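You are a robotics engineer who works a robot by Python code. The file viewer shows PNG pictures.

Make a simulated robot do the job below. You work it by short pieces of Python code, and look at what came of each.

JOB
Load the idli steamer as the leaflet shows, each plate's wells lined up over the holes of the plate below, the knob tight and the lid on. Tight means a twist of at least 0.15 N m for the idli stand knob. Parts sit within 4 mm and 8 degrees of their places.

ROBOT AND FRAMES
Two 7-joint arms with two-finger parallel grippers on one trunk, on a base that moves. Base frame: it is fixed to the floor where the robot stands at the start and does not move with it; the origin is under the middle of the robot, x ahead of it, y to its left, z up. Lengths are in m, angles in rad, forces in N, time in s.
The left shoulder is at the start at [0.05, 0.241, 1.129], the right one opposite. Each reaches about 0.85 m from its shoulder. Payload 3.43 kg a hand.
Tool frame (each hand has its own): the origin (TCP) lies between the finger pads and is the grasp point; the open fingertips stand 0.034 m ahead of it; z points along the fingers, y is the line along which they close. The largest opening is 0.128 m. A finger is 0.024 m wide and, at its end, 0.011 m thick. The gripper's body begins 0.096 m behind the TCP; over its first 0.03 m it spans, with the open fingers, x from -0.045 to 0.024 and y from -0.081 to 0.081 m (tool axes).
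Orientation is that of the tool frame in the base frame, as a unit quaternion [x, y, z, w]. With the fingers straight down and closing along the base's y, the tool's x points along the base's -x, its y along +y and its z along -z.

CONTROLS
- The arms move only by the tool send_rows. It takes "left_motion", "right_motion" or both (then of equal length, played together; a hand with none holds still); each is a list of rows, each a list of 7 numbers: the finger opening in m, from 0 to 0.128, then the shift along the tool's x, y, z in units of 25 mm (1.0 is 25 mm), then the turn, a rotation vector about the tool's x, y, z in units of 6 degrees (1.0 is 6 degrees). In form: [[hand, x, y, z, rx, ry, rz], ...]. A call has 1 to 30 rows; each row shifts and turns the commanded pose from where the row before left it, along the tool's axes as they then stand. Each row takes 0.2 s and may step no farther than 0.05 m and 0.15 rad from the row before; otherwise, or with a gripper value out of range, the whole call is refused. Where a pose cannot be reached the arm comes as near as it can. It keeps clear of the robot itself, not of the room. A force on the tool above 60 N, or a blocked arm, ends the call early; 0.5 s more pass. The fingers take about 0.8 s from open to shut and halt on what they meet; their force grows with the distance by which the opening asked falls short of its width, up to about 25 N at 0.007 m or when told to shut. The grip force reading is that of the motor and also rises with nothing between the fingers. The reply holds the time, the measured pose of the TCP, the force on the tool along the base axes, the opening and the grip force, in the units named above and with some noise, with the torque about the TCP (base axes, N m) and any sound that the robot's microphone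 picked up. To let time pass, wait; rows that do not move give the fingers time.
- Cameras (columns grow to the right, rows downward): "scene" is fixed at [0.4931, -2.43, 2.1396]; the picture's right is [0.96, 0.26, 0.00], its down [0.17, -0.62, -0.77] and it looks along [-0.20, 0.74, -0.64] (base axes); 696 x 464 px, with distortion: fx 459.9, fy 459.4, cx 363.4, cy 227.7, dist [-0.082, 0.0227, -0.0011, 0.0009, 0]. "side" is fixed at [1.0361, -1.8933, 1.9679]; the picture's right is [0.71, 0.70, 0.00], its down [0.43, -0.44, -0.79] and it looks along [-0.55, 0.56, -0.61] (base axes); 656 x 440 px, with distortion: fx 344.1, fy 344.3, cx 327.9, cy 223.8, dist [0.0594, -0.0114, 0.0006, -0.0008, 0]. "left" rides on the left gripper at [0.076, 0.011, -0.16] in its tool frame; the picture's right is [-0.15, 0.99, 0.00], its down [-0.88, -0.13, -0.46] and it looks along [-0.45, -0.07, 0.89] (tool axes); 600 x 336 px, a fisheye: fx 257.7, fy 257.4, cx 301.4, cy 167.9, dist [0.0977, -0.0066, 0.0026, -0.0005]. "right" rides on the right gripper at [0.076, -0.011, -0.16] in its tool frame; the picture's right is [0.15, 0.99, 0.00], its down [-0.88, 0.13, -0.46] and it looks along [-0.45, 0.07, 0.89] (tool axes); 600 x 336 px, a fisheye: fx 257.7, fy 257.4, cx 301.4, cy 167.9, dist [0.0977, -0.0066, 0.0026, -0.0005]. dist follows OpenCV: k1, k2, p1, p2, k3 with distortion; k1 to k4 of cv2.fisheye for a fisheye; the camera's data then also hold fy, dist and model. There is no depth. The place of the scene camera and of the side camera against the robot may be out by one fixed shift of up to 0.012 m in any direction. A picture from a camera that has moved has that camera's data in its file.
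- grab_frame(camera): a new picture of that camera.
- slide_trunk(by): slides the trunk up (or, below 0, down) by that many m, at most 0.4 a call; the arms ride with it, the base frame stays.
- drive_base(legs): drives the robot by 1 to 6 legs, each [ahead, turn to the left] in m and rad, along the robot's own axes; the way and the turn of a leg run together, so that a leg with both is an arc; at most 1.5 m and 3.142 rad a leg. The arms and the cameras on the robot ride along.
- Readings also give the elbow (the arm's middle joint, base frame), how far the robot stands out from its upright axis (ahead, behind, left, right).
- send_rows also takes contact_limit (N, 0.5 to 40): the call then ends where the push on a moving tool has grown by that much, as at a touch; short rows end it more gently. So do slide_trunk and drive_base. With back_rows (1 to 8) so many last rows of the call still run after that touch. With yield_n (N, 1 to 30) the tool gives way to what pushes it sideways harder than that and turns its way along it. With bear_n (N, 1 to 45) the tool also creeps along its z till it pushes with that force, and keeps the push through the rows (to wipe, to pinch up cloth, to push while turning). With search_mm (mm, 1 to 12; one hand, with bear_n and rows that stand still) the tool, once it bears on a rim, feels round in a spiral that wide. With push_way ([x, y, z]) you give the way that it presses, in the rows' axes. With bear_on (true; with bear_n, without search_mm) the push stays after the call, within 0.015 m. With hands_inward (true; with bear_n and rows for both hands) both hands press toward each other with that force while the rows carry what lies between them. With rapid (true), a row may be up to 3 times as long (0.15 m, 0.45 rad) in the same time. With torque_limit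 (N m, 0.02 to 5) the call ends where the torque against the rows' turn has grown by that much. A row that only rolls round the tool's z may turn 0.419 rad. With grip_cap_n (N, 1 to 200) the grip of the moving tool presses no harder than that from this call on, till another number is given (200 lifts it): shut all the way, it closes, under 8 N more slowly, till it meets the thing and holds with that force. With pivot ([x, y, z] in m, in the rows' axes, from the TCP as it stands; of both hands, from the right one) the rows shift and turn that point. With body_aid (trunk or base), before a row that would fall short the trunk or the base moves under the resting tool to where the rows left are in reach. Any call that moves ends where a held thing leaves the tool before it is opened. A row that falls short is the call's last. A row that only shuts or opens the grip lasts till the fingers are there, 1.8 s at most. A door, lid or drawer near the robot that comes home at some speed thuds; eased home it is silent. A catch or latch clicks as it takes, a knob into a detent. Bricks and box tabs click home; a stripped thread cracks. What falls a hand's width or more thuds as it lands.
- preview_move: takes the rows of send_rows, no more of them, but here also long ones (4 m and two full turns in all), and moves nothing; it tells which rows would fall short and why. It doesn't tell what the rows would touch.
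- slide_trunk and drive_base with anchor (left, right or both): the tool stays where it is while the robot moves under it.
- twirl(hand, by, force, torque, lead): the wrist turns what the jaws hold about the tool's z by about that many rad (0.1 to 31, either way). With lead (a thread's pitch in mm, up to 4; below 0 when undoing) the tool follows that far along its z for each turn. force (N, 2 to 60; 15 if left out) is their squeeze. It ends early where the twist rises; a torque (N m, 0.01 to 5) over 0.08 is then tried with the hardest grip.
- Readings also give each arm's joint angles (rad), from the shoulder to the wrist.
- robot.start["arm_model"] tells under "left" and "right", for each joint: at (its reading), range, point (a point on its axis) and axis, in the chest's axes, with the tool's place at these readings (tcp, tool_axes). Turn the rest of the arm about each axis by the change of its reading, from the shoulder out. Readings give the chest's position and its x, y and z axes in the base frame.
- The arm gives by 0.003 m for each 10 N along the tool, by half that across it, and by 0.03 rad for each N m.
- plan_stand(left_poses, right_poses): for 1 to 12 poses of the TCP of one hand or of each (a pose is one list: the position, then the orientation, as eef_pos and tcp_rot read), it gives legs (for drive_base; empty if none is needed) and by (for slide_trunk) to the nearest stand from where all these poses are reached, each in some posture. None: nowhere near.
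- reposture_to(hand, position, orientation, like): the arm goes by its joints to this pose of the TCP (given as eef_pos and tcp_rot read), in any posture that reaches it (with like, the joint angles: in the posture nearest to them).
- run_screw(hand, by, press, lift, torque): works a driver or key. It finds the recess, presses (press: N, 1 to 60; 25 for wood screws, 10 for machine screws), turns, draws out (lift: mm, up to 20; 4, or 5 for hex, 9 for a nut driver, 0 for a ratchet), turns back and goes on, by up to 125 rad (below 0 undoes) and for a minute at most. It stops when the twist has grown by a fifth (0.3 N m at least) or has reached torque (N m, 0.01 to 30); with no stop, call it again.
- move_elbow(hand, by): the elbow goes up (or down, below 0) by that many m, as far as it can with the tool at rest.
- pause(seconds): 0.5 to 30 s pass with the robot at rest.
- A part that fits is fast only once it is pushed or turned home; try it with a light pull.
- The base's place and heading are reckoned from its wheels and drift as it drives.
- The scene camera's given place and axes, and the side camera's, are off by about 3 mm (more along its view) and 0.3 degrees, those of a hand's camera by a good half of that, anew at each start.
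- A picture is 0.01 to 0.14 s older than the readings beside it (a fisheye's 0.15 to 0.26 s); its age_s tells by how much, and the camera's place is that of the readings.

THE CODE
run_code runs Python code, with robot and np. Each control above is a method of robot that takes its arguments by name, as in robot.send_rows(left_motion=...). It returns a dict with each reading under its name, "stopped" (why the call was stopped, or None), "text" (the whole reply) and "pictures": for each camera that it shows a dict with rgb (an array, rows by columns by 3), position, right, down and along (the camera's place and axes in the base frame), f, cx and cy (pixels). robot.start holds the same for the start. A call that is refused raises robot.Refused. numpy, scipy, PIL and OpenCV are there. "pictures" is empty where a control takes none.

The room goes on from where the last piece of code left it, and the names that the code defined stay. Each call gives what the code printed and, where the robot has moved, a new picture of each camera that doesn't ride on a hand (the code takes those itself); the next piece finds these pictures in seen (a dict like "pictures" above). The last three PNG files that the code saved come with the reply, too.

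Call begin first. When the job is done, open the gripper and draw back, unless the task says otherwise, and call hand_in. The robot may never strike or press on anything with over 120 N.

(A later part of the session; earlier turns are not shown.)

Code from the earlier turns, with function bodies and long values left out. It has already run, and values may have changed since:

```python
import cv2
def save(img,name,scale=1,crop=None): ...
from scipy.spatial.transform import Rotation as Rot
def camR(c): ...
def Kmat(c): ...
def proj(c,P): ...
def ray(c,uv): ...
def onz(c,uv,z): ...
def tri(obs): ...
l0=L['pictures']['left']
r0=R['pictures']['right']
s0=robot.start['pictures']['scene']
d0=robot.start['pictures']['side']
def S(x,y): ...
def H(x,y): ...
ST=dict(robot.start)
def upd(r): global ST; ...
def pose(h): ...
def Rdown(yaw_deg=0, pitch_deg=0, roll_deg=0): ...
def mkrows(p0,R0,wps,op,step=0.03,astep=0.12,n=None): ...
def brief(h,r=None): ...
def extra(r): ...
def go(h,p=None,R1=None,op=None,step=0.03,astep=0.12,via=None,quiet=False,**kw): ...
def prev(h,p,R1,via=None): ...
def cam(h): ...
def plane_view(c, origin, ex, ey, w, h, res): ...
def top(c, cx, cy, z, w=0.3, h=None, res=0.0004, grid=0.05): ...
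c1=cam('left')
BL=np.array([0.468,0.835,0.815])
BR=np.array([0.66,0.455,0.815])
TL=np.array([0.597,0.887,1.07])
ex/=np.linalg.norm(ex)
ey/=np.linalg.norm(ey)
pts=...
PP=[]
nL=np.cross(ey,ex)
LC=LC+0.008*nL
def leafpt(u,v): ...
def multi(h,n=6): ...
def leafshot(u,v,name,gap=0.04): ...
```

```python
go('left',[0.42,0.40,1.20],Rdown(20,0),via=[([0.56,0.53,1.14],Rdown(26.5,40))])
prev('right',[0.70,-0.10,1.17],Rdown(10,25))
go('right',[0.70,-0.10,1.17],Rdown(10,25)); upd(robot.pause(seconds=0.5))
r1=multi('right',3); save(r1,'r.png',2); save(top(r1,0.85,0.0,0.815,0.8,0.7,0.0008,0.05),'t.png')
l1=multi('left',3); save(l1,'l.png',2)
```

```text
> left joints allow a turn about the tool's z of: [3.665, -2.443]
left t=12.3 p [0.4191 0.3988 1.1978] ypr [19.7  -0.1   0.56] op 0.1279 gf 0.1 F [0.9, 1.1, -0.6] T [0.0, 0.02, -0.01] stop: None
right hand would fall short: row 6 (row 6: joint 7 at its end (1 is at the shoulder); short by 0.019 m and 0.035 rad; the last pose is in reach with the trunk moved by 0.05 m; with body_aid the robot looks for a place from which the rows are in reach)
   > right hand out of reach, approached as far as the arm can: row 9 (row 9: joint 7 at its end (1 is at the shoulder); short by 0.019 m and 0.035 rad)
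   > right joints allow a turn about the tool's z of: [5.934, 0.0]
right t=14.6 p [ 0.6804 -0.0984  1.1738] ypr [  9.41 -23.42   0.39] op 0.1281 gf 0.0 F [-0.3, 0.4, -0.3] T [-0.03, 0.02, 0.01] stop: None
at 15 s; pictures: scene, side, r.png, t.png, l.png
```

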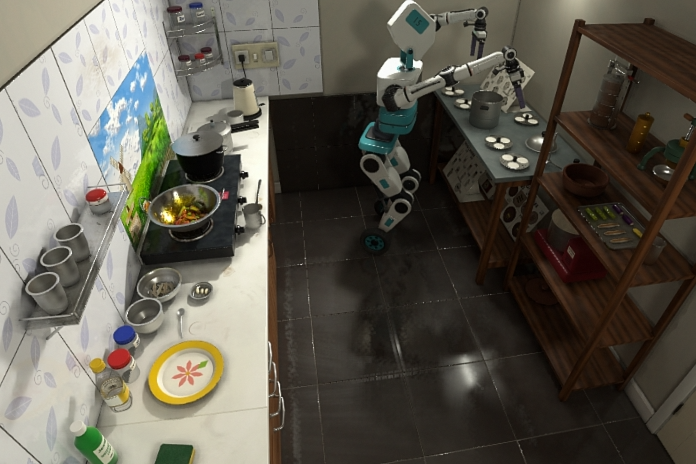

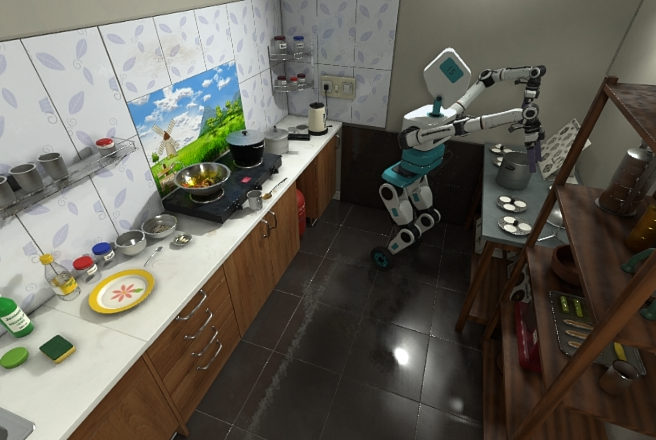

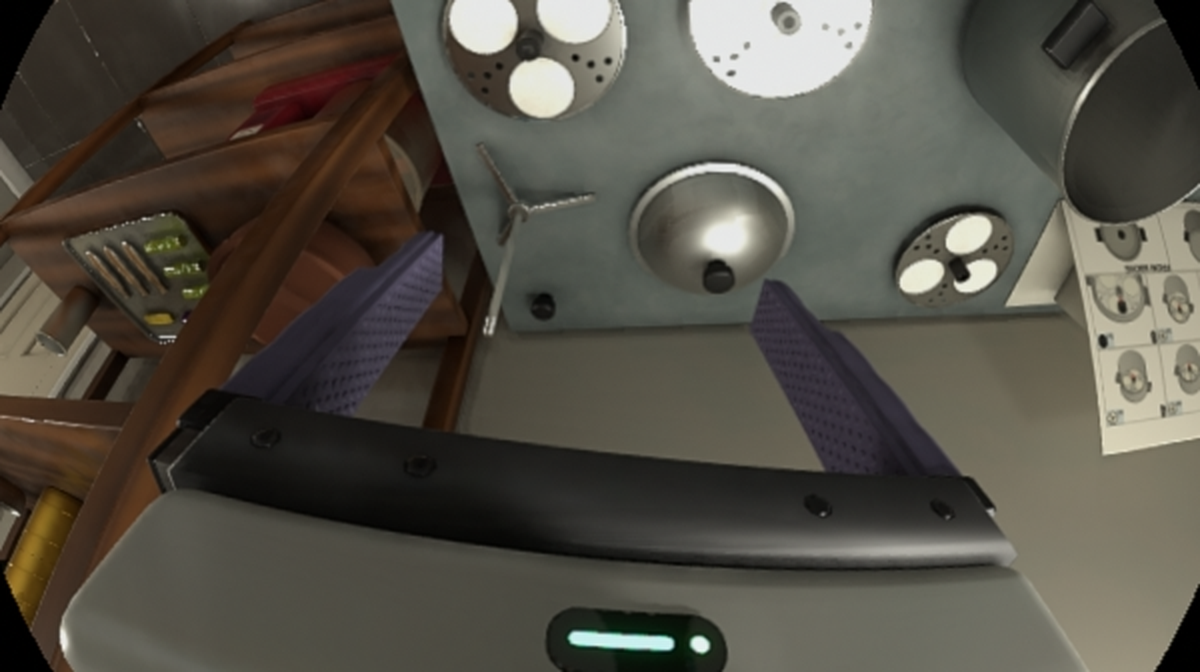

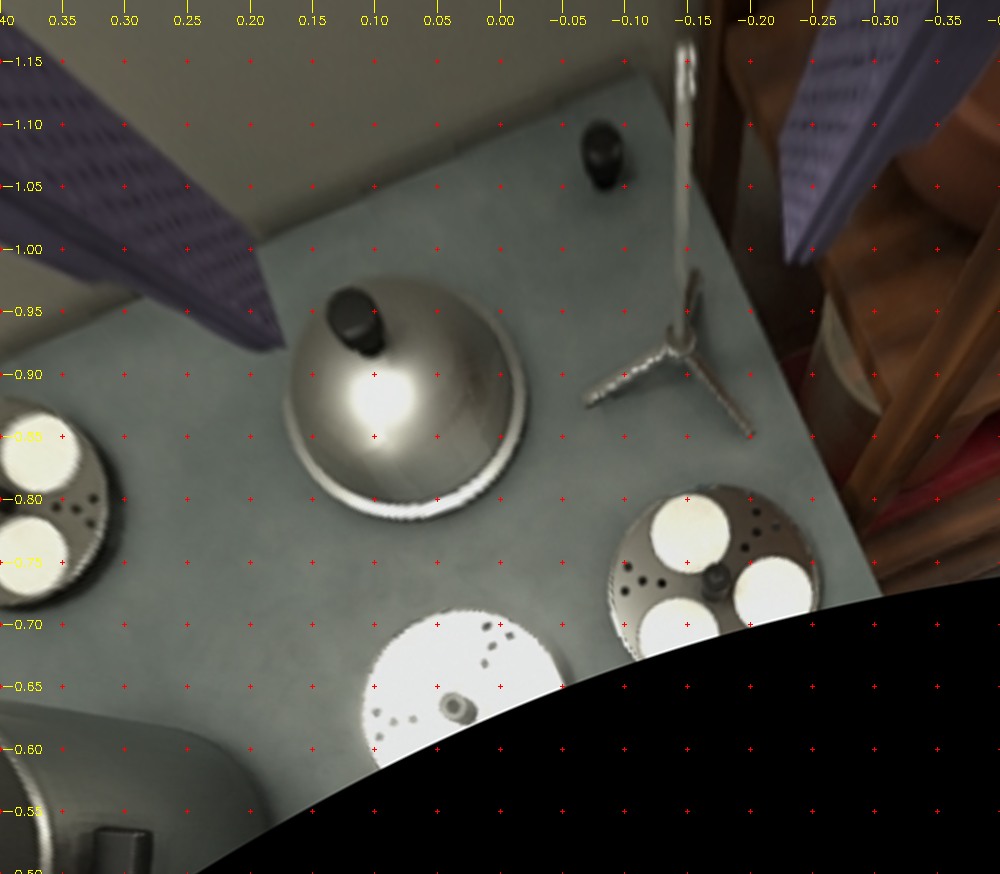

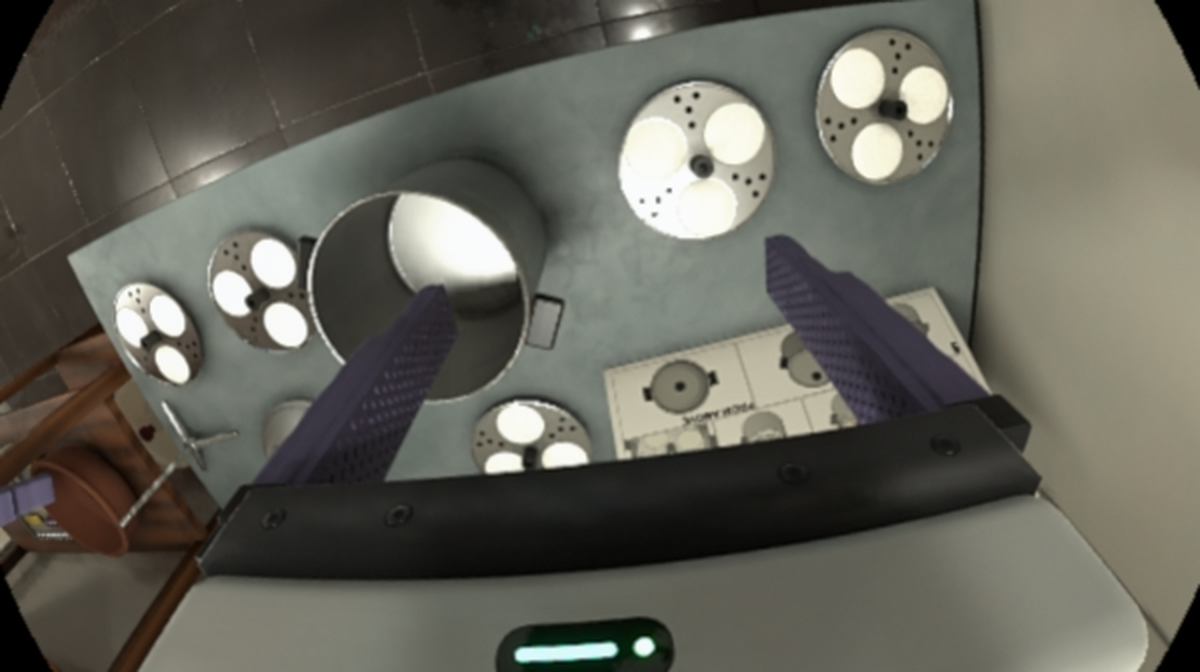

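```python
print('rod top',tri([(r1,H(488,333)),(l1,H(122,524)),(s0,S(683,515))]))
print('stand hub',tri([(r1,H(518,210)),(l1,H(190,443)),(s0,S(638,660))]))
print('knob top',tri([(r1,H(543,309)),(s0,S(783,652))]))
print('lid knob top',tri([(r1,H(718,279)),(s0,S(622,511))]))
print('shelf post top',tri([(s0,(579,21)),(d0,(610,79))]))
for c,uv in[(s0,(508,289)),(s0,(563,397)),(s0,(480,281)),(d0,(459,330)),(s0,(375,251)),(d0,(381,269))]: print(onz(c,uv,0.0))
save(s0,'a.png',4,(340,80,560,310)); save(d0,'b.png',4,(350,100,570,350))
print(ST['right_joint angles'],ST['left_joint angles'],ST['stands out'],ST['chest position'],ST['trunk travel left (down, up)'])
```

```text
rod top (array([ 0.8999, -0.1399,  1.0165]), [array([ 0.7, -0.3]), array([-0.3, -1.5]), array([ 0.8, -0.5])])
stand hub (array([ 0.8978, -0.1443,  0.8446]), [array([ 0.2, -1.2]), array([-0.1, -1.2]), array([ 1.1, -0.6])])
knob top (array([ 1.0492, -0.0841,  0.8416]), [array([ 0. , -0.1]), array([ 0., -0.])])
lid knob top (array([0.8679, 0.0682, 0.9063]), [array([ 0.1, -0.2]), array([ 0.1, -0.1])])
shelf post top (array([ 0.8351, -0.293 ,  1.6058]), [array([-0.2, -0.2]), array([0.1, 0.3])])
[[ 0.8564 -0.3136  0.    ]]
[[ 1.1613 -1.0062  0.    ]]
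[[ 0.6791 -0.2892  0.    ]]
[[ 0.6806 -0.2919  0.    ]]
[[-0.0374 -0.1921  0.    ]]
[[-0.0277 -0.2049  0.    ]]
[2.023, -0.145, -1.604, 0.133, -1.457, 1.595, -3.014] [-0.326, 2.365, 0.602, 1.332, 2.278, -1.845, 0.579] [0.717, 0.28, 0.522, 0.298] [-0.0009, 0.0011, 1.1297] [-0.3, 0.101]
at 15 s; pictures: a.png, b.png
```

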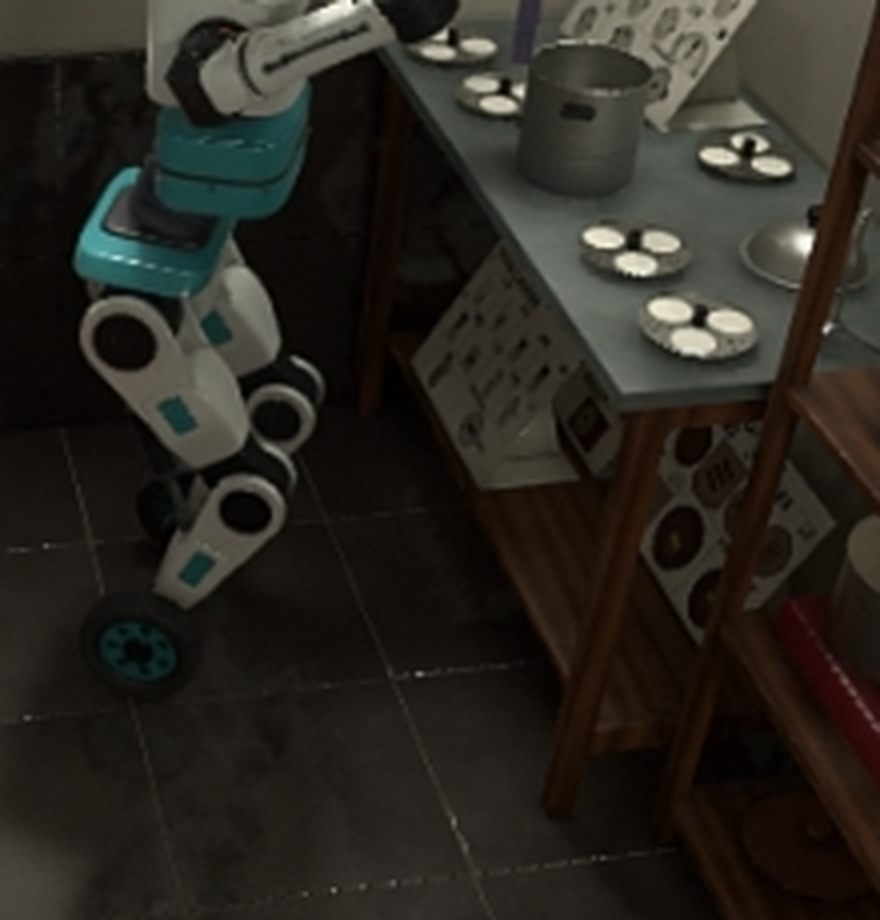

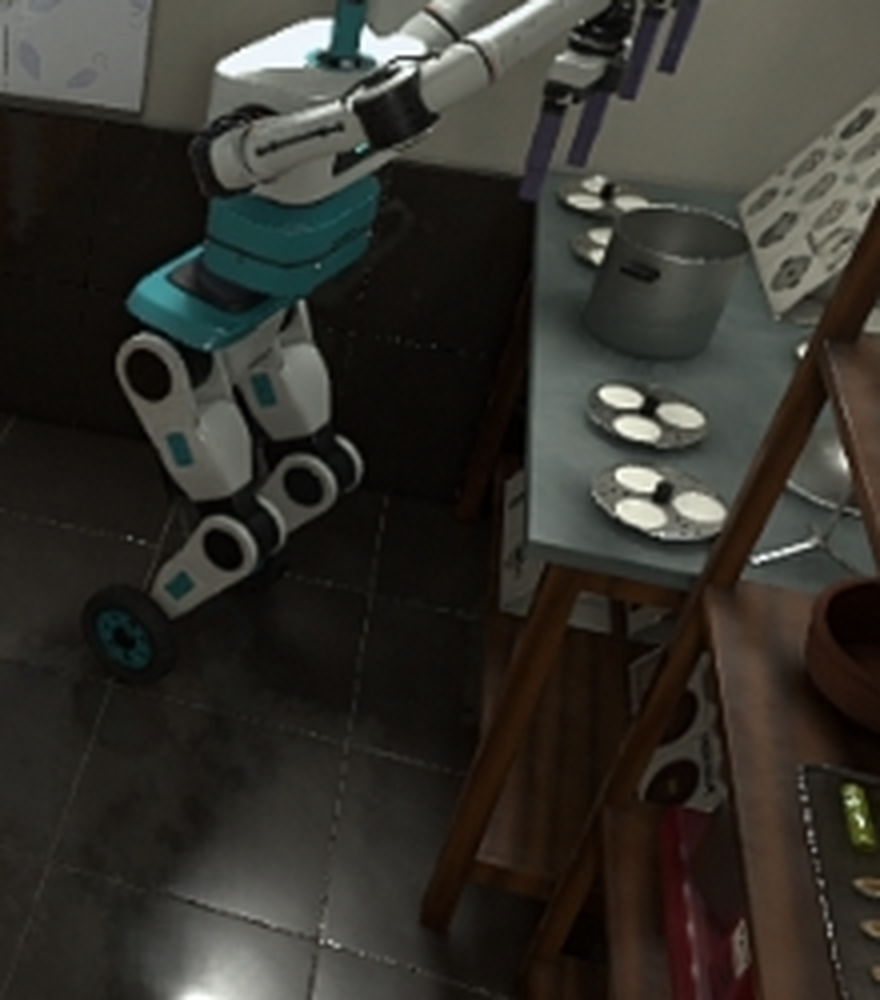

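```python
from scipy.optimize import least_squares
AM=robot.start['arm_model']
def fk(h,q,full=False):
    m=AM[h]; T=np.eye(4); pts=[]; axs=[]
    for i in range(7):
        a=np.array(m['axis'][i]); a=a/np.linalg.norm(a); p=np.array(m['point'][i])
        pts.append(T[:3,:3]@p+T[:3,3]); axs.append(T[:3,:3]@a)
        Ri=cv2.Rodrigues(a*(q[i]-m['at'][i]))[0]; Ti=np.eye(4); Ti[:3,:3]=Ri; Ti[:3,3]=p-Ri@p
        T=T@Ti
    p=T[:3,:3]@np.array(m['tcp'])+T[:3,3]; Rm=T[:3,:3]@np.array(m['tool_axes']).T
    return (p,Rm,np.array(pts),np.array(axs)) if full else (p,Rm)
def chest(): return np.array(ST['chest position']),np.array(ST['chest axes']).T
def chest_at(x,y,hd,z=1.13): return np.array([x,y,z]),Rot.from_euler('z',hd,degrees=True).as_matrix()
for h in('left','right'):
    p,Rm,pts,ax=fk(h,ST[h+'_joint angles'],True); cp,cR=chest(); print(cR@p+cp,ST[h+'_eef_pos'], np.linalg.norm(pts[3]-pts[1]),np.linalg.norm(pts[5]-pts[3]),np.linalg.norm(pts[5]-pts[1]))
def ik(h,P,Rr,ch=None,q0=None,n=30,seed=0):
    cp,cR=ch or chest(); pt=cR.T@(np.array(P)-cp); Rt=cR.T@Rr.as_matrix()
    lim=np.array(AM[h]['range']); mid=lim.mean(1); half=(lim[:,1]-lim[:,0])/2
    rng=np.random.default_rng(seed); out=[]
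    def res(q):
        p,Rm=fk(h,q); return np.r_[(p-pt)*100,Rot.from_matrix(Rm@Rt.T).as_rotvec()*30,0.05*((q-mid)/half)**3]
    for k in range(n):
        qi=np.clip(q0,lim[:,0]+1e-3,lim[:,1]-1e-3) if (q0 is not None and k==0) else mid+half*rng.uniform(-.8,.8,7)
        s=least_squares(res,qi,bounds=(lim[:,0],lim[:,1]),max_nfev=60)
        if np.linalg.norm(s.fun[:6])<0.1:
            if not any(np.abs(s.x-o[1]).max()<0.3 for o in out):
                out.append((np.min(half-np.abs(s.x-mid)),s.x,cR@fk(h,s.x,True)[2][3]+cp))
    out.sort(key=lambda o:-o[0]); return out
TH=24.6; U=np.array([np.cos(np.radians(TH)),np.sin(np.radians(TH)),0]); V=np.array([-U[1],U[0],0])
def W(u,v,z=0): return U*u+V*v+np.array([0,0,z])
def UV(p): p=np.asarray(p); return np.array([p@U,p@V,p[2]])
b=W(0.17,-0.05)
ch=chest_at(b[0],b[1],TH)
for name,P,Rr in[('pot hi',W(0.583,0.025,1.10),Rdown(TH)),('pot lo',W(0.583,0.025,0.89),Rdown(TH)),('stand',W(0.76,-0.503,1.0),Rdown(TH-30))]:
    print(name)
    for o in ik('right',P,Rr,ch,n=14): print('  ',round(o[0],2),np.round(o[1],2),UV(o[2]))
```

```text
[0.4189 0.4004 1.1986] [0.4197, 0.3996, 1.1997] 0.3107170923939794 0.30059794188308686 0.5043723730595195
[ 0.6795 -0.0958  1.173 ] [0.6804, -0.0982, 1.1739] 0.31065678065094965 0.3006335573013997 0.611290087755984
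pot hi
   0.34 [ 2.18 -0.06 -1.7   1.22 -0.95  1.64 -1.89] [ 0.4751 -0.2537  1.3033]
   0.31 [ 2.11 -0.05 -1.6   1.22  2.1  -1.7   1.29] [ 0.485  -0.2552  1.288 ]
pot lo
   0.4 [ 1.64 -0.   -1.67  1.46  1.65 -1.48  1.46] [ 0.5292 -0.2699  1.1506]
   0.39 [ 1.7  -0.01 -1.73  1.46 -1.42  1.43 -1.69] [ 0.5276 -0.2677  1.1666]
stand
   0.37 [ 1.85  0.05  1.81  0.66 -1.94 -1.63 -0.17] [ 0.5182 -0.3263  1.2097]
   0.3 [ 1.84  0.69 -1.79  0.66  1.73 -1.71  0.49] [ 0.464  -0.473   1.1923]
   0.27 [ 1.8   0.69 -1.67  0.66 -1.5   1.74 -2.65] [ 0.4652 -0.4738  1.1849]
   0.18 [ 1.69  0.69 -1.36  0.66  1.4  -1.82  0.49] [ 0.4695 -0.4731  1.1646]
   0.18 [ 1.69  0.69 -1.34  0.66 -1.76  1.83 -2.65] [ 0.4698 -0.4728  1.1636]
   0.1 [ 1.58  0.09  1.02  0.66 -1.12 -1.91 -0.16] [ 0.527  -0.3368  1.1441]
   0.04 [1.81 0.04 1.72 0.66 1.3  1.67 2.96] [ 0.5204 -0.3249  1.2018]
at 15 s; pictures: none, as the robot has not moved
```

```python
go('right',[0.45,-0.15,1.15],Rdown(0,5))
go('left',[0.40,0.28,1.17],Rdown(0,0))
r=upd(robot.drive_base(legs=[[0,np.radians(TH)]])); extra(r); print(ST['robot x, y, heading'],ST['stands out'])
brief('right'); brief('left')
P=W(0.46,-0.20,1.15); Rr=Rdown(TH,10)
for o in ik('right',P,Rr,n=14): print('  ',round(o[0],2),np.round(o[1],2),UV(o[2]))
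print(ST['right_joint angles'])
```

```text
> right joints allow a turn about the tool's z of: [5.585, -0.873]
right t=17.4 p [ 0.4492 -0.1497  1.1486] ypr [-0.22 -5.27 -0.1 ] op 0.1281 gf 0.2 F [-0.2, 0.8, -0.5] T [-0.04, 0.02, -0.05] stop: None
   > left joints allow a turn about the tool's z of: [3.84, -2.443]
left t=18.8 p [0.3984 0.2807 1.1682] ypr [0.23 0.11 0.11] op 0.1279 gf 0.2 F [0.7, -0.4, -0.7] T [0.0, 0.02, -0.01] stop: None
[-0.0021, -0.004, 0.427] [0.486, 0.28, 0.508, 0.45]
right t=20.7 p [0.4719 0.0481 1.1472] ypr [24.26 -5.15 -0.05] op 0.1281 gf 0.0 F [0.3, -0.2, -0.3] T [-0.03, 0.01, 0.03] stop: None
left t=20.7 p [0.2488 0.4195 1.1689] ypr [24.71  0.27 -0.17] op 0.1279 gf 0.0 F [-1.5, -0.1, -0.2] T [0.01, 0.0, -0.01] stop: None
   0.3 [ 2.33  0.68 -1.79  1.62  2.03 -1.71  0.91] [ 0.2344 -0.4224  1.2996]
   0.28 [ 2.3   0.69 -1.75  1.62 -1.14  1.73 -2.22] [ 0.2382 -0.4234  1.2942]
   0.07 [-0.67  2.5   1.14  1.62  2.13 -1.6   0.85] [ 0.2148 -0.4135  1.3267]
   0.06 [-0.65  2.5   1.12  1.62 -1.    1.59 -2.3 ] [ 0.2129 -0.4123  1.3293]
[2.169, 0.559, -1.583, 1.545, -1.136, 1.834, -2.098]
at 21 s; pictures: scene, side
```

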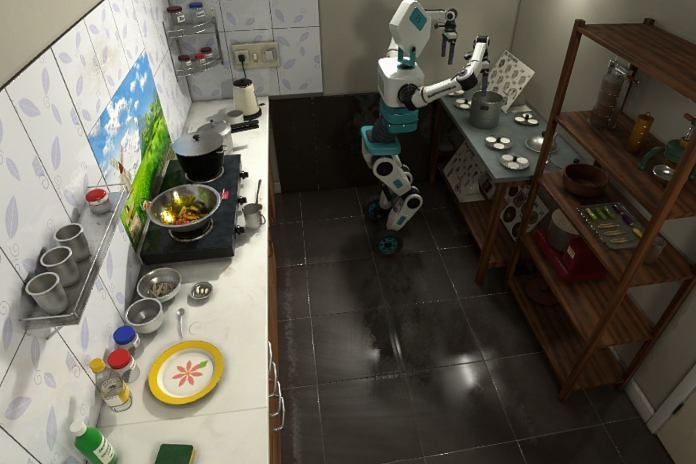

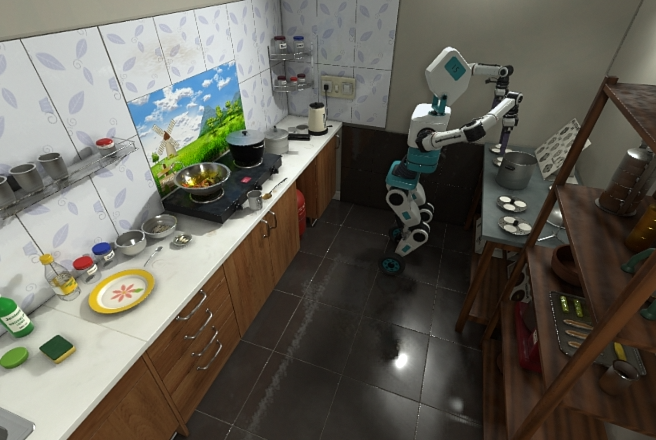

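```python
try:
    r=upd(robot.reposture_to(hand='right',position=list(P),orientation=list(Rr.as_quat()),like=[2.33,0.68,-1.79,1.62,2.03,-1.71,0.91])); extra(r)
except robot.Refused as e: print('refused',e)
brief('right'); print(ST['right_joint angles'])
```

```text
right t=27.5 p [0.5013 0.0095 1.1496] ypr [24.69 -9.88  0.07] op 0.1281 gf 0.0 F [0.9, -0.2, 0.5] T [-0.03, -0.01, 0.01] stop: None
[2.274, 0.689, -1.714, 1.611, 1.99, -1.751, 0.925]
at 28 s; pictures: scene, side
```

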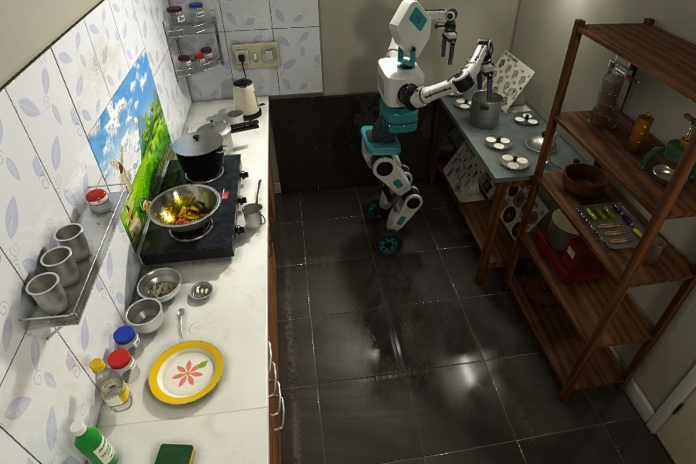

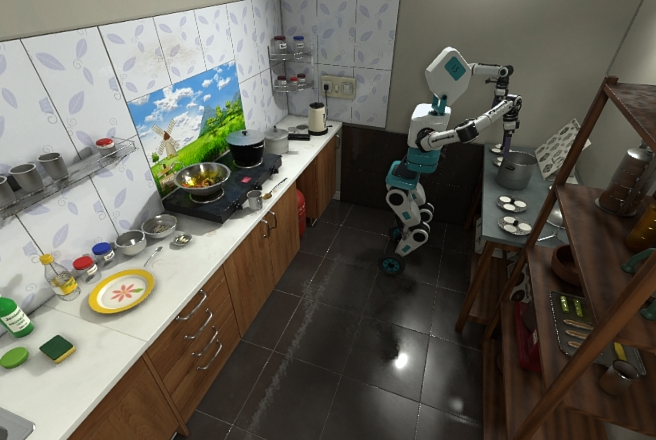

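```python
go('right',W(0.46,-0.15,1.12),Rdown(TH,0),op=0.018)
Pl=W(0.46,0.04,1.24); Rl=Rdown(TH-90,75)
prev('left',Pl,Rl)
```

```text
> right joints allow a turn about the tool's z of: [2.443, -4.014]
right t=28.6 p [0.4812 0.0553 1.1209] ypr [24.71  0.09  0.14] op 0.0182 gf 0.0 F [0.6, -0.8, 0.8] T [-0.01, 0.03, -0.01] stop: None
every row is in reach
at 29 s; pictures: scene, side
```

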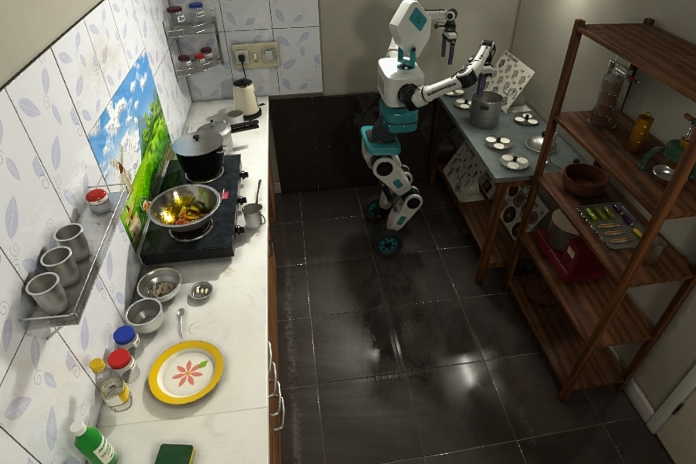

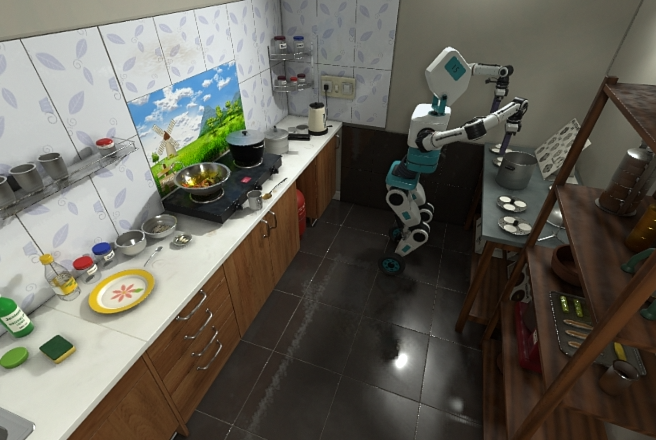

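```python
go('left',Pl,Rl); upd(robot.pause(seconds=0.5))
def toolview(c,h,ax,name,off=0.0,zc=-0.08):
    p,Rr=pose(h); M=Rr.as_matrix(); e1=M[:,ax]; e2=M[:,2]; n=M[:,1-ax]
    res=0.0004; im=plane_view(c,p+e2*zc+n*off,e1,e2,0.3,0.3,res).copy(); N=im.shape[0]
    for a in np.arange(-0.14,0.141,0.02):
        for b in np.arange(-0.22,0.061,0.02):
            cv2.drawMarker(im,(int(round(a/res+(N-1)/2)),int(round((b-zc)/res+(N-1)/2))),(255,0,0) if abs(a)>1e-6 and abs(b)>1e-6 else (255,255,0),cv2.MARKER_CROSS,5,1)
    save(im,name)
c=multi('left',3); toolview(c,'right',0,'a.png')
go('right',W(0.46,-0.15,1.12),Rdown(TH+90,0)); upd(robot.pause(seconds=0.5))
c=multi('left',3); toolview(c,'right',1,'b.png'); save(c,'c.png',2)
```

```text
> left joints allow a turn about the tool's z of: [1.92, -3.84]
left t=32.5 p [0.4012 0.2289 1.2384] ypr [-64.7  -75.15  -0.62] op 0.1279 gf 0.1 F [-0.5, 0.3, 0.9] T [0.01, 0.0, 0.03] stop: None
   > right joints allow a turn about the tool's z of: [4.014, -2.443]
right t=36.2 p [0.4803 0.0566 1.1195] ypr [114.75   0.35  -0.09] op 0.0182 gf 0.0 F [-0.4, 0.3, 0.5] T [-0.03, -0.01, -0.02] stop: None
at 37 s; pictures: scene, side, a.png, b.png, c.png
```

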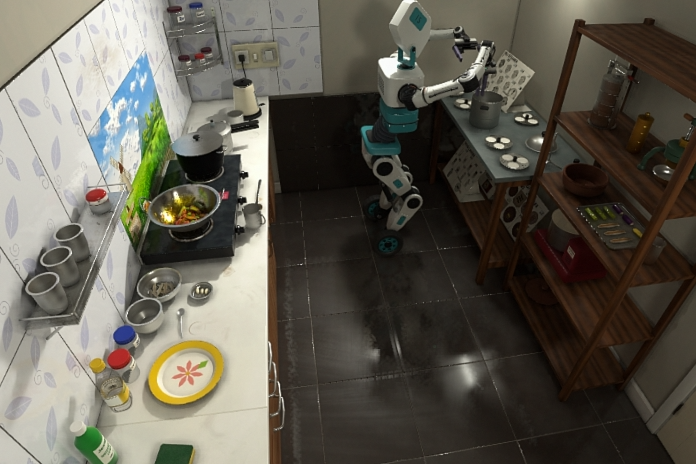

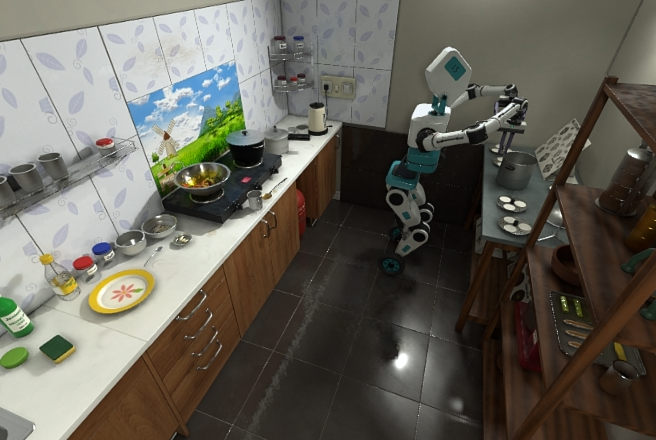

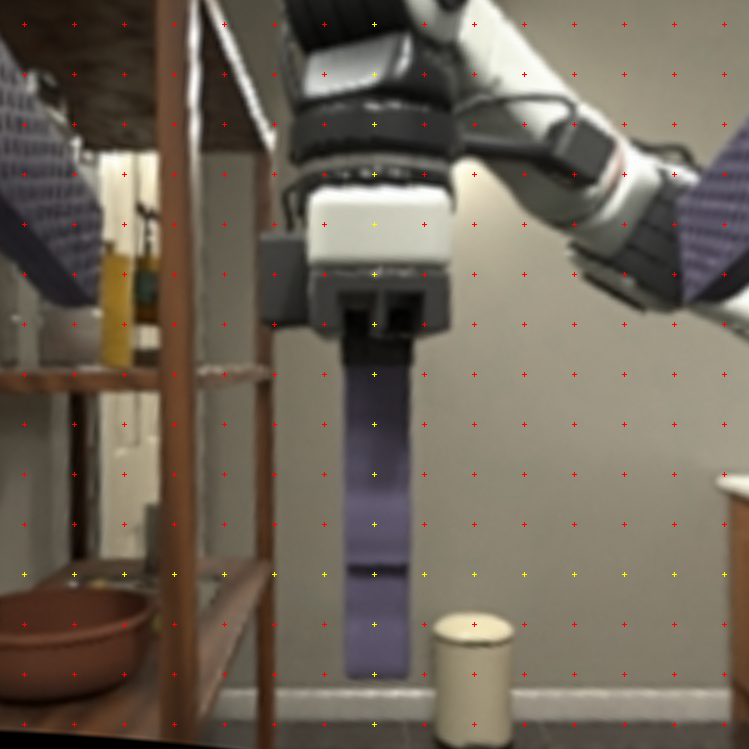

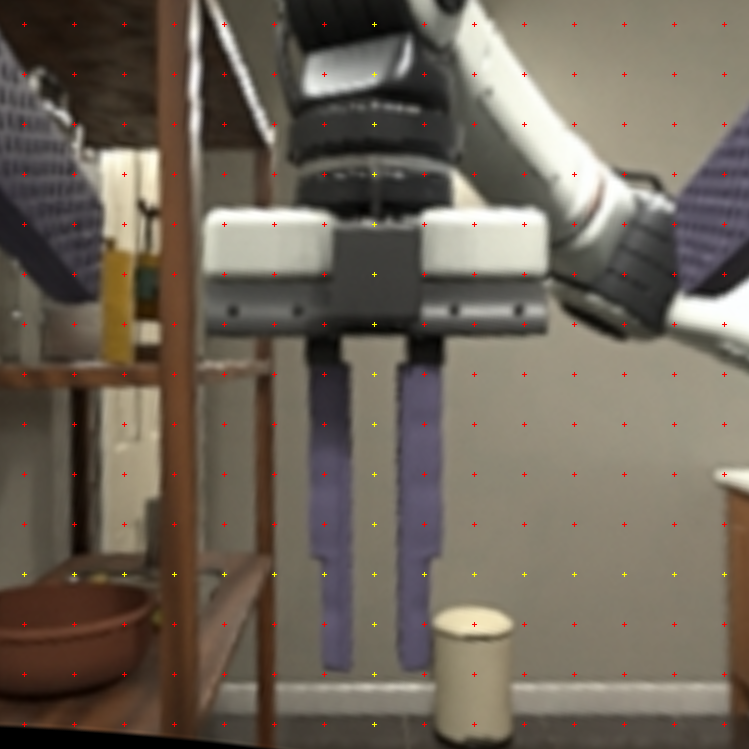

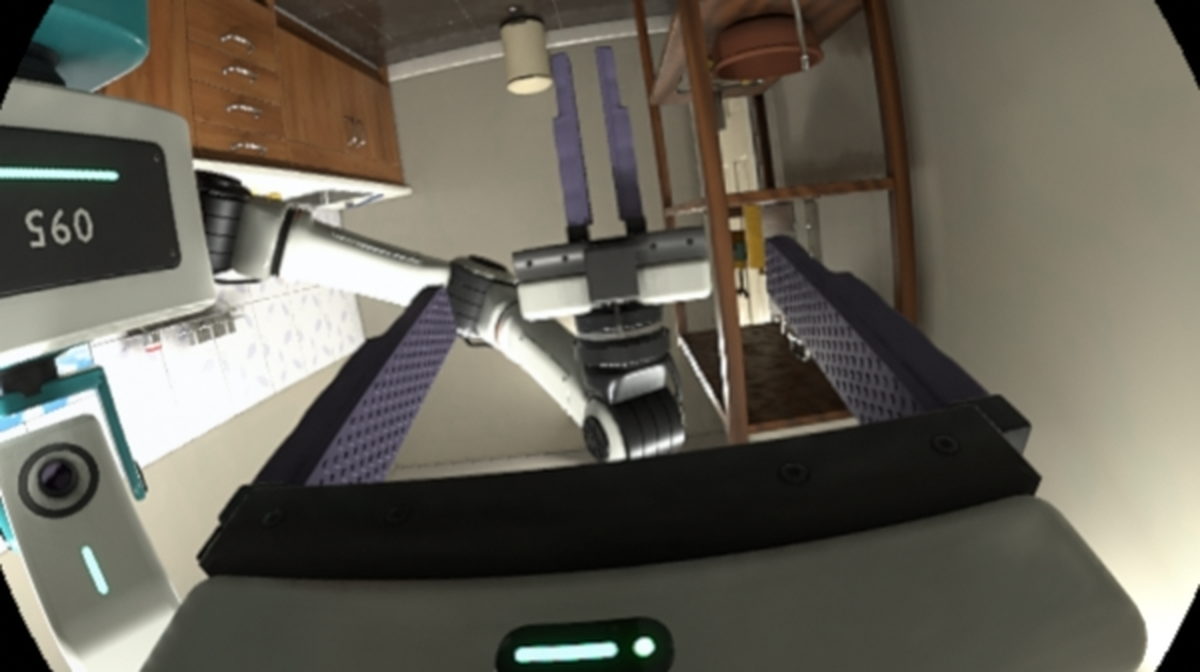

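```python
def SA(x,y): return (340+x/4-0.375,80+y/4-0.375)
def SB(x,y): return (350+x/4-0.375,100+y/4-0.375)
print('knee centre',tri([(s0,SA(250,510)),(d0,SB(228,545))]))
print('hip',tri([(s0,SA(125,342)),(d0,SB(147,372))]))
print('wheel',tri([(s0,SA(138,650)),(d0,SB(122,637))]))
P_,e=tri([(s0,SA(478,487)),(d0,SB(500,612))]); print('low leaflet corner',UV(P_),e)
P_,e=tri([(s0,SA(555,815)),(d0,SB(432,928))]); print('leg foot',UV(P_),e)
P_,e=tri([(s0,SA(592,752)),(d0,SB(475,872))]); print('low shelf',UV(P_),e)
go('right',W(0.46,-0.18,1.12),Rdown(TH,0),op=0.128)
go('left',W(0.40,0.22,1.10),Rdown(TH,-15)); upd(robot.pause(seconds=0.5))
l2=multi('left',2); save(l2,'a.png',2)
```

```text
knee centre (array([ 0.1212, -0.1639,  0.3966]), [array([-0.4, -1.1]), array([0., 1.])])
hip (array([-0.0779, -0.1831,  0.6808]), [array([-0.3, -0.8]), array([0. , 0.7])])
wheel (array([-0.0428, -0.2097,  0.0991]), [array([-0.3, -0.5]), array([0.1, 0.4])])
low leaflet corner [0.5477 0.0983 0.1504] [array([-0.2,  0.3]), array([ 0.3, -0.2])]
leg foot [ 0.4979 -0.5301 -0.041 ] [array([-0.2,  0.2]), array([ 0.2, -0.2])]
low shelf [ 0.5307 -0.53    0.1097] [array([-0.5, -1.2]), array([0.1, 1.3])]
   > right joints allow a turn about the tool's z of: [2.443, -4.014]
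right t=39.8 p [0.4935 0.0263 1.1191] ypr [24.35 -0.18  0.31] op 0.1278 gf 0.1 F [0.4, -0.7, 0.1] T [0.03, -0.01, 0.0] stop: None
   > left joints allow a turn about the tool's z of: [3.84, -2.269]
left t=43.8 p [0.274  0.3659 1.102 ] ypr [24.6  14.54  0.23] op 0.1279 gf 0.1 F [0.1, 0.0, 0.4] T [-0.03, 0.0, 0.03] stop: None
at 44 s; pictures: scene, side, a.png
```

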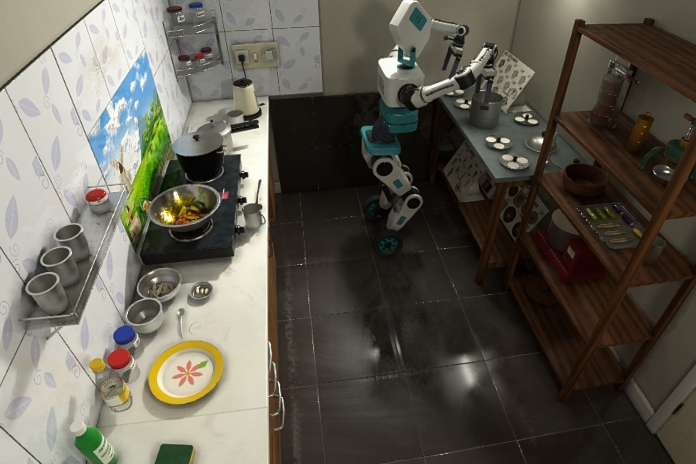

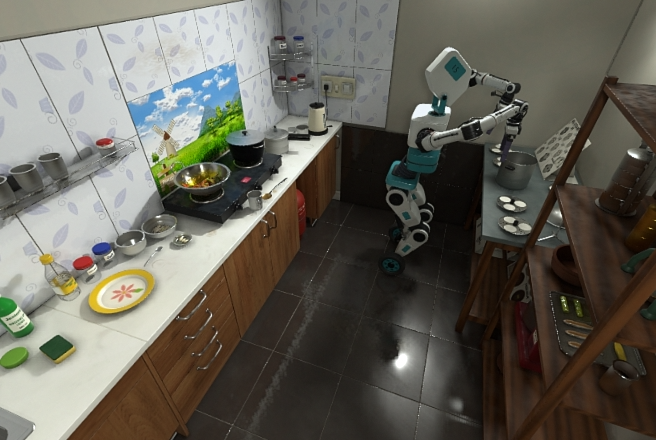

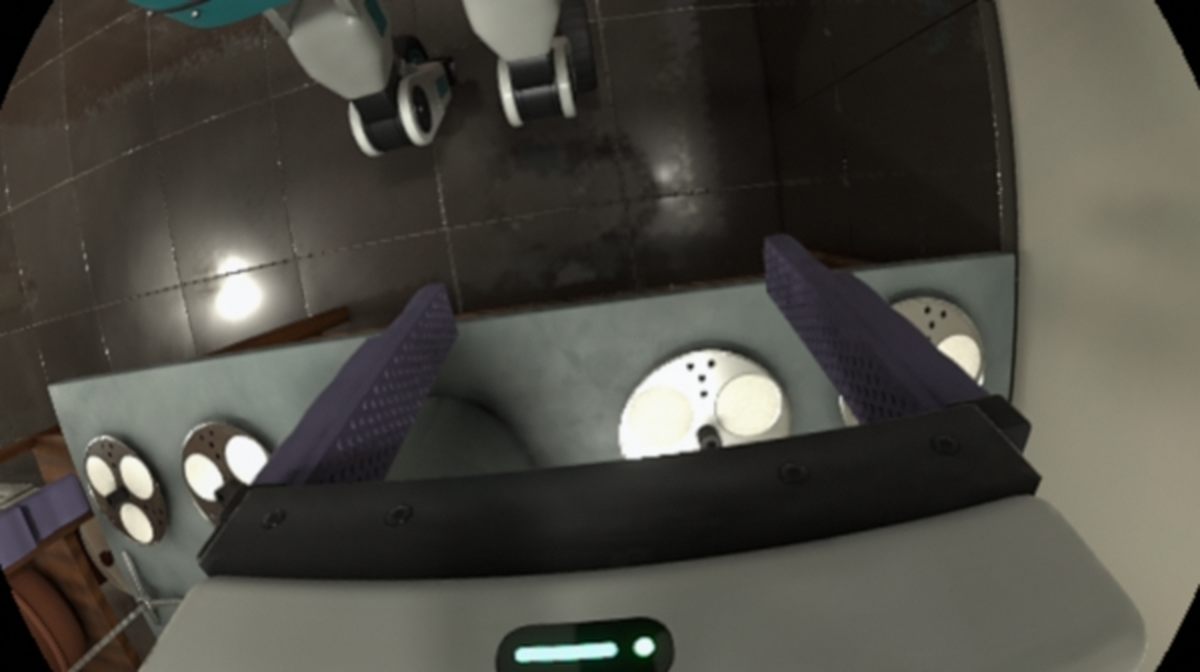

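```python
go('left',W(0.36,0.24,1.13),Rdown(TH,-10))
go('right',W(0.38,-0.2,1.13),Rdown(TH,0))
a=np.radians(35)
r=upd(robot.drive_base(legs=[[0,-a],[0.155,0],[0,a],[0.07,0]])); extra(r)
x,y,hd=ST['robot x, y, heading']; print(UV([x,y,0]),np.degrees(hd),ST['stands out'],r['stopped'])
brief('left');brief('right')
l2=multi('left',2); save(l2,'a.png',2); r2=multi('right',2); save(r2,'b.png',2)
```

```text
> left joints allow a turn about the tool's z of: [4.014, -2.269]
left t=45.2 p [0.2261 0.3682 1.1281] ypr [24.44 10.41 -0.33] op 0.1279 gf 0.0 F [0.4, -0.4, 0.3] T [0.01, 0.02, -0.01] stop: None
   > right joints allow a turn about the tool's z of: [2.269, -4.189]
right t=46.3 p [ 0.4309 -0.0236  1.132 ] ypr [24.37 -0.09 -0.14] op 0.1278 gf 0.0 F [0.0, -0.9, 0.1] T [-0.01, -0.03, -0.02] stop: None
[ 0.1911 -0.0921  0.    ] 24.350706293059986 [0.453, 0.28, 0.518, 0.506] None
left t=52.0 p [0.4368 0.3671 1.1288] ypr [24.45 10.08  0.07] op 0.1279 gf 0.1 F [0.0, -0.4, 0.1] T [0.0, 0.03, 0.03] stop: None
right t=52.0 p [ 0.6417 -0.0239  1.1322] ypr [24.6   0.07 -0.34] op 0.1278 gf 0.0 F [0.7, 0.6, -0.4] T [-0.01, 0.02, 0.0] stop: None
at 52 s; pictures: scene, side, a.png, b.png
```

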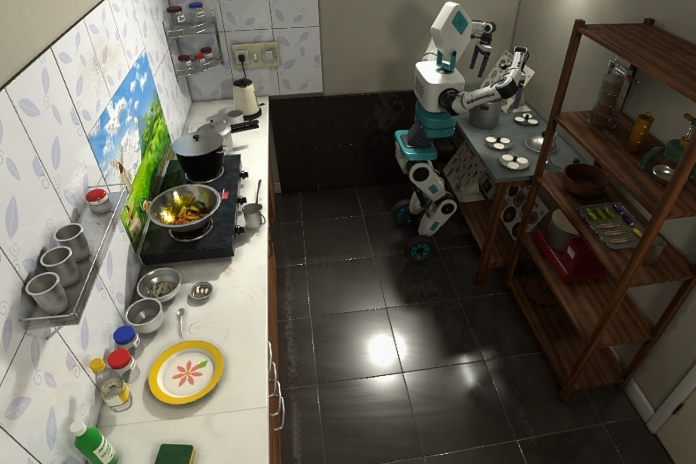

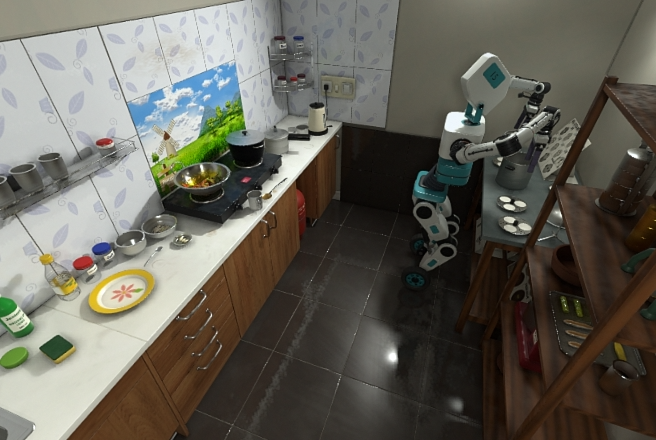

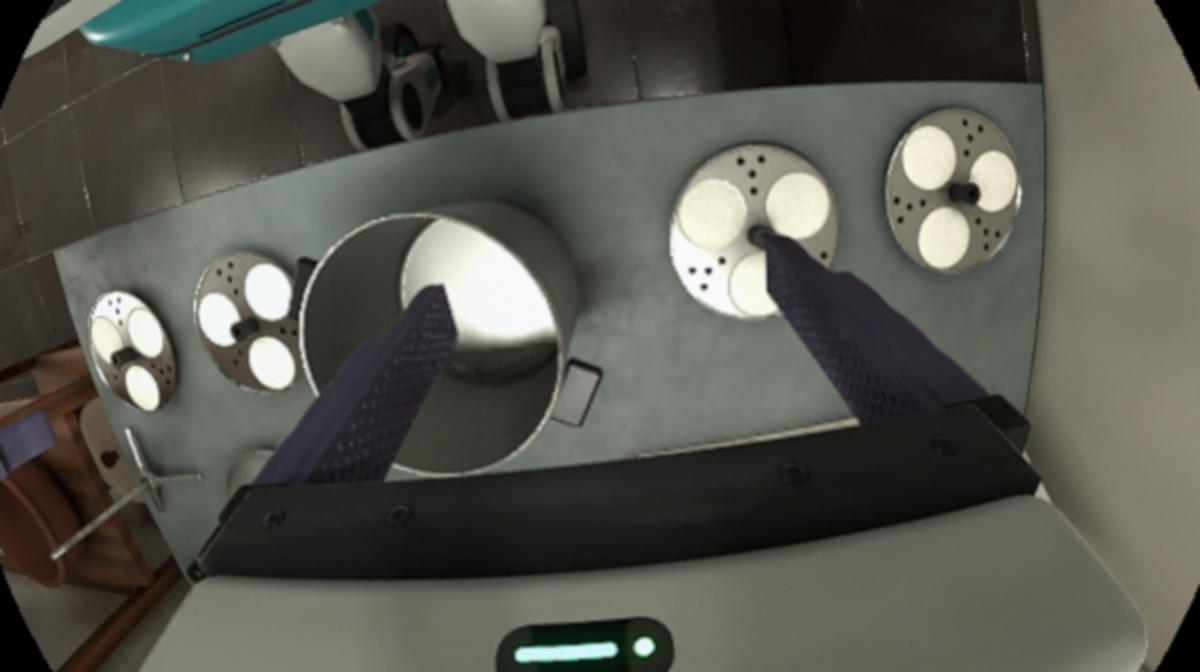

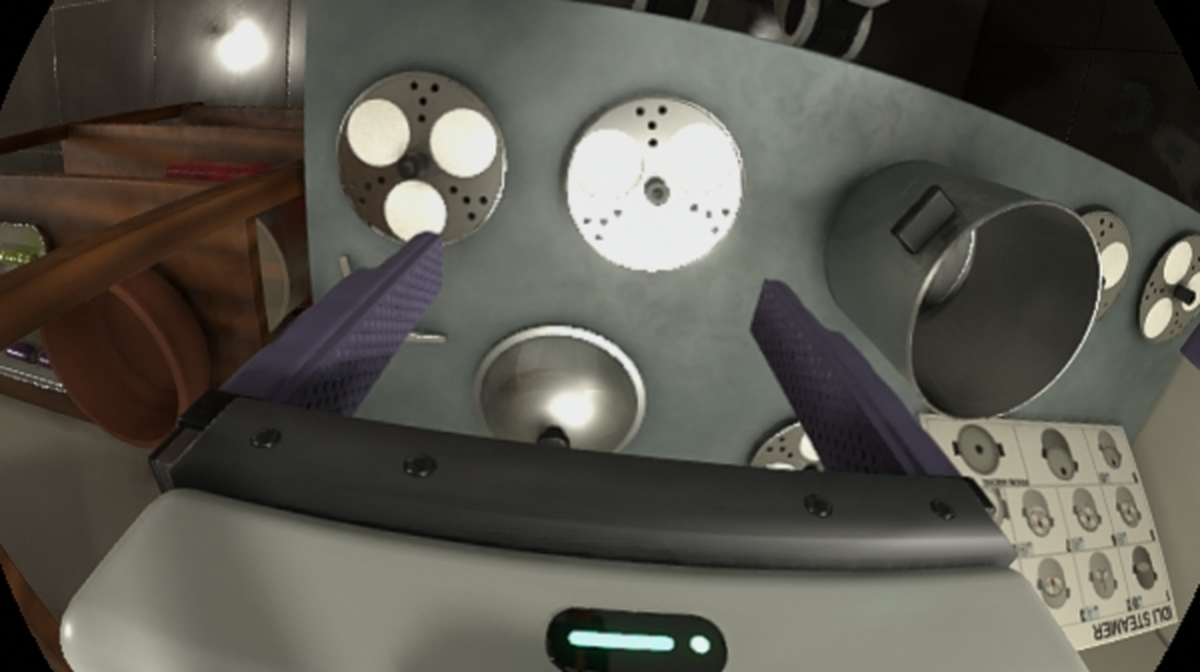

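```python
print([UV(p) for p in onz(r0,[H(500,230),H(750,170),H(755,158),H(920,124)],0.17)])
r=upd(robot.drive_base(legs=[[0.05,0]])); extra(r)
x,y,hd=ST['robot x, y, heading']; print(UV([x,y,0]),np.degrees(hd),ST['stands out'],r['stopped'])
for i in range(4):
    upd(robot.pause(seconds=0.5)); brief('right'); print(ST['chest position'],ST['robot x, y, heading'],ST['right_joint angles'])
c=cam('right'); p,Rr=pose('right'); print(Rr.inv().apply(c['position']-p),Rr.inv().apply(camR(c)))
for i in range(4): print(cam('right')['position'],cam('right')['along'])
```

```text
[array([ 0.5375, -0.5415,  0.17  ]), array([0.5608, 0.0581, 0.17  ]), array([0.5363, 0.0751, 0.17  ]), array([0.5436, 0.5003, 0.17  ])]
   > stops so far: 1
   > stopped in leg 1: the robot was blocked (the scanner: something stands in the base's way); the commanded pose is now the measured one
[ 0.2264 -0.09    0.    ] 24.40800207257307 [0.452, 0.28, 0.518, 0.506] stopped in leg 1: the robot was blocked (the scanner: something stands in the base's way); the commanded pose is now the measured one
right t=55.7 p [ 0.6763 -0.0082  1.1323] ypr [24.6   0.07 -0.34] op 0.1278 gf 0.0 F [-0.2, -0.2, 0.2] T [-0.01, -0.02, -0.02] stop: None
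[0.2454, 0.0152, 1.1291] [0.2433, 0.0124, 0.426] [2.354, 0.759, -1.777, 1.791, 2.194, -1.787, 1.035]
right t=56.2 p [ 0.6763 -0.0082  1.1323] ypr [24.6   0.07 -0.34] op 0.1278 gf 0.0 F [0.5, -0.8, -0.8] T [0.0, -0.03, -0.02] stop: None
[0.2454, 0.0152, 1.1291] [0.2433, 0.0124, 0.426] [2.354, 0.759, -1.777, 1.791, 2.194, -1.787, 1.035]
right t=56.7 p [ 0.6763 -0.0082  1.1323] ypr [24.6   0.07 -0.34] op 0.1278 gf 0.0 F [0.2, 0.6, 0.3] T [0.0, -0.01, 0.04] stop: None
[0.2454, 0.0152, 1.1291] [0.2433, 0.0124, 0.426] [2.354, 0.759, -1.777, 1.791, 2.194, -1.787, 1.035]
right t=57.2 p [ 0.6763 -0.0082  1.1323] ypr [24.6   0.07 -0.34] op 0.1278 gf 0.1 F [0.1, -0.2, 0.7] T [0.01, -0.02, -0.01] stop: None
[0.2454, 0.0152, 1.1291] [0.2433, 0.0124, 0.426] [2.354, 0.759, -1.777, 1.791, 2.194, -1.787, 1.035]
[ 0.076  -0.0119 -0.1592] [[ 0.1455  0.9894  0.0004]
 [-0.8807  0.1297 -0.4555]
 [-0.4507  0.066   0.8903]]
[ 0.6119 -0.0497  1.2917] [ 0.3835  0.2424 -0.8912]
[ 0.6119 -0.0497  1.2917] [ 0.3835  0.2424 -0.8912]
[ 0.6119 -0.0497  1.2917] [ 0.3835  0.2424 -0.8912]
[ 0.6119 -0.0497  1.2917] [ 0.3835  0.2424 -0.8912]
at 57 s; pictures: scene, side
```

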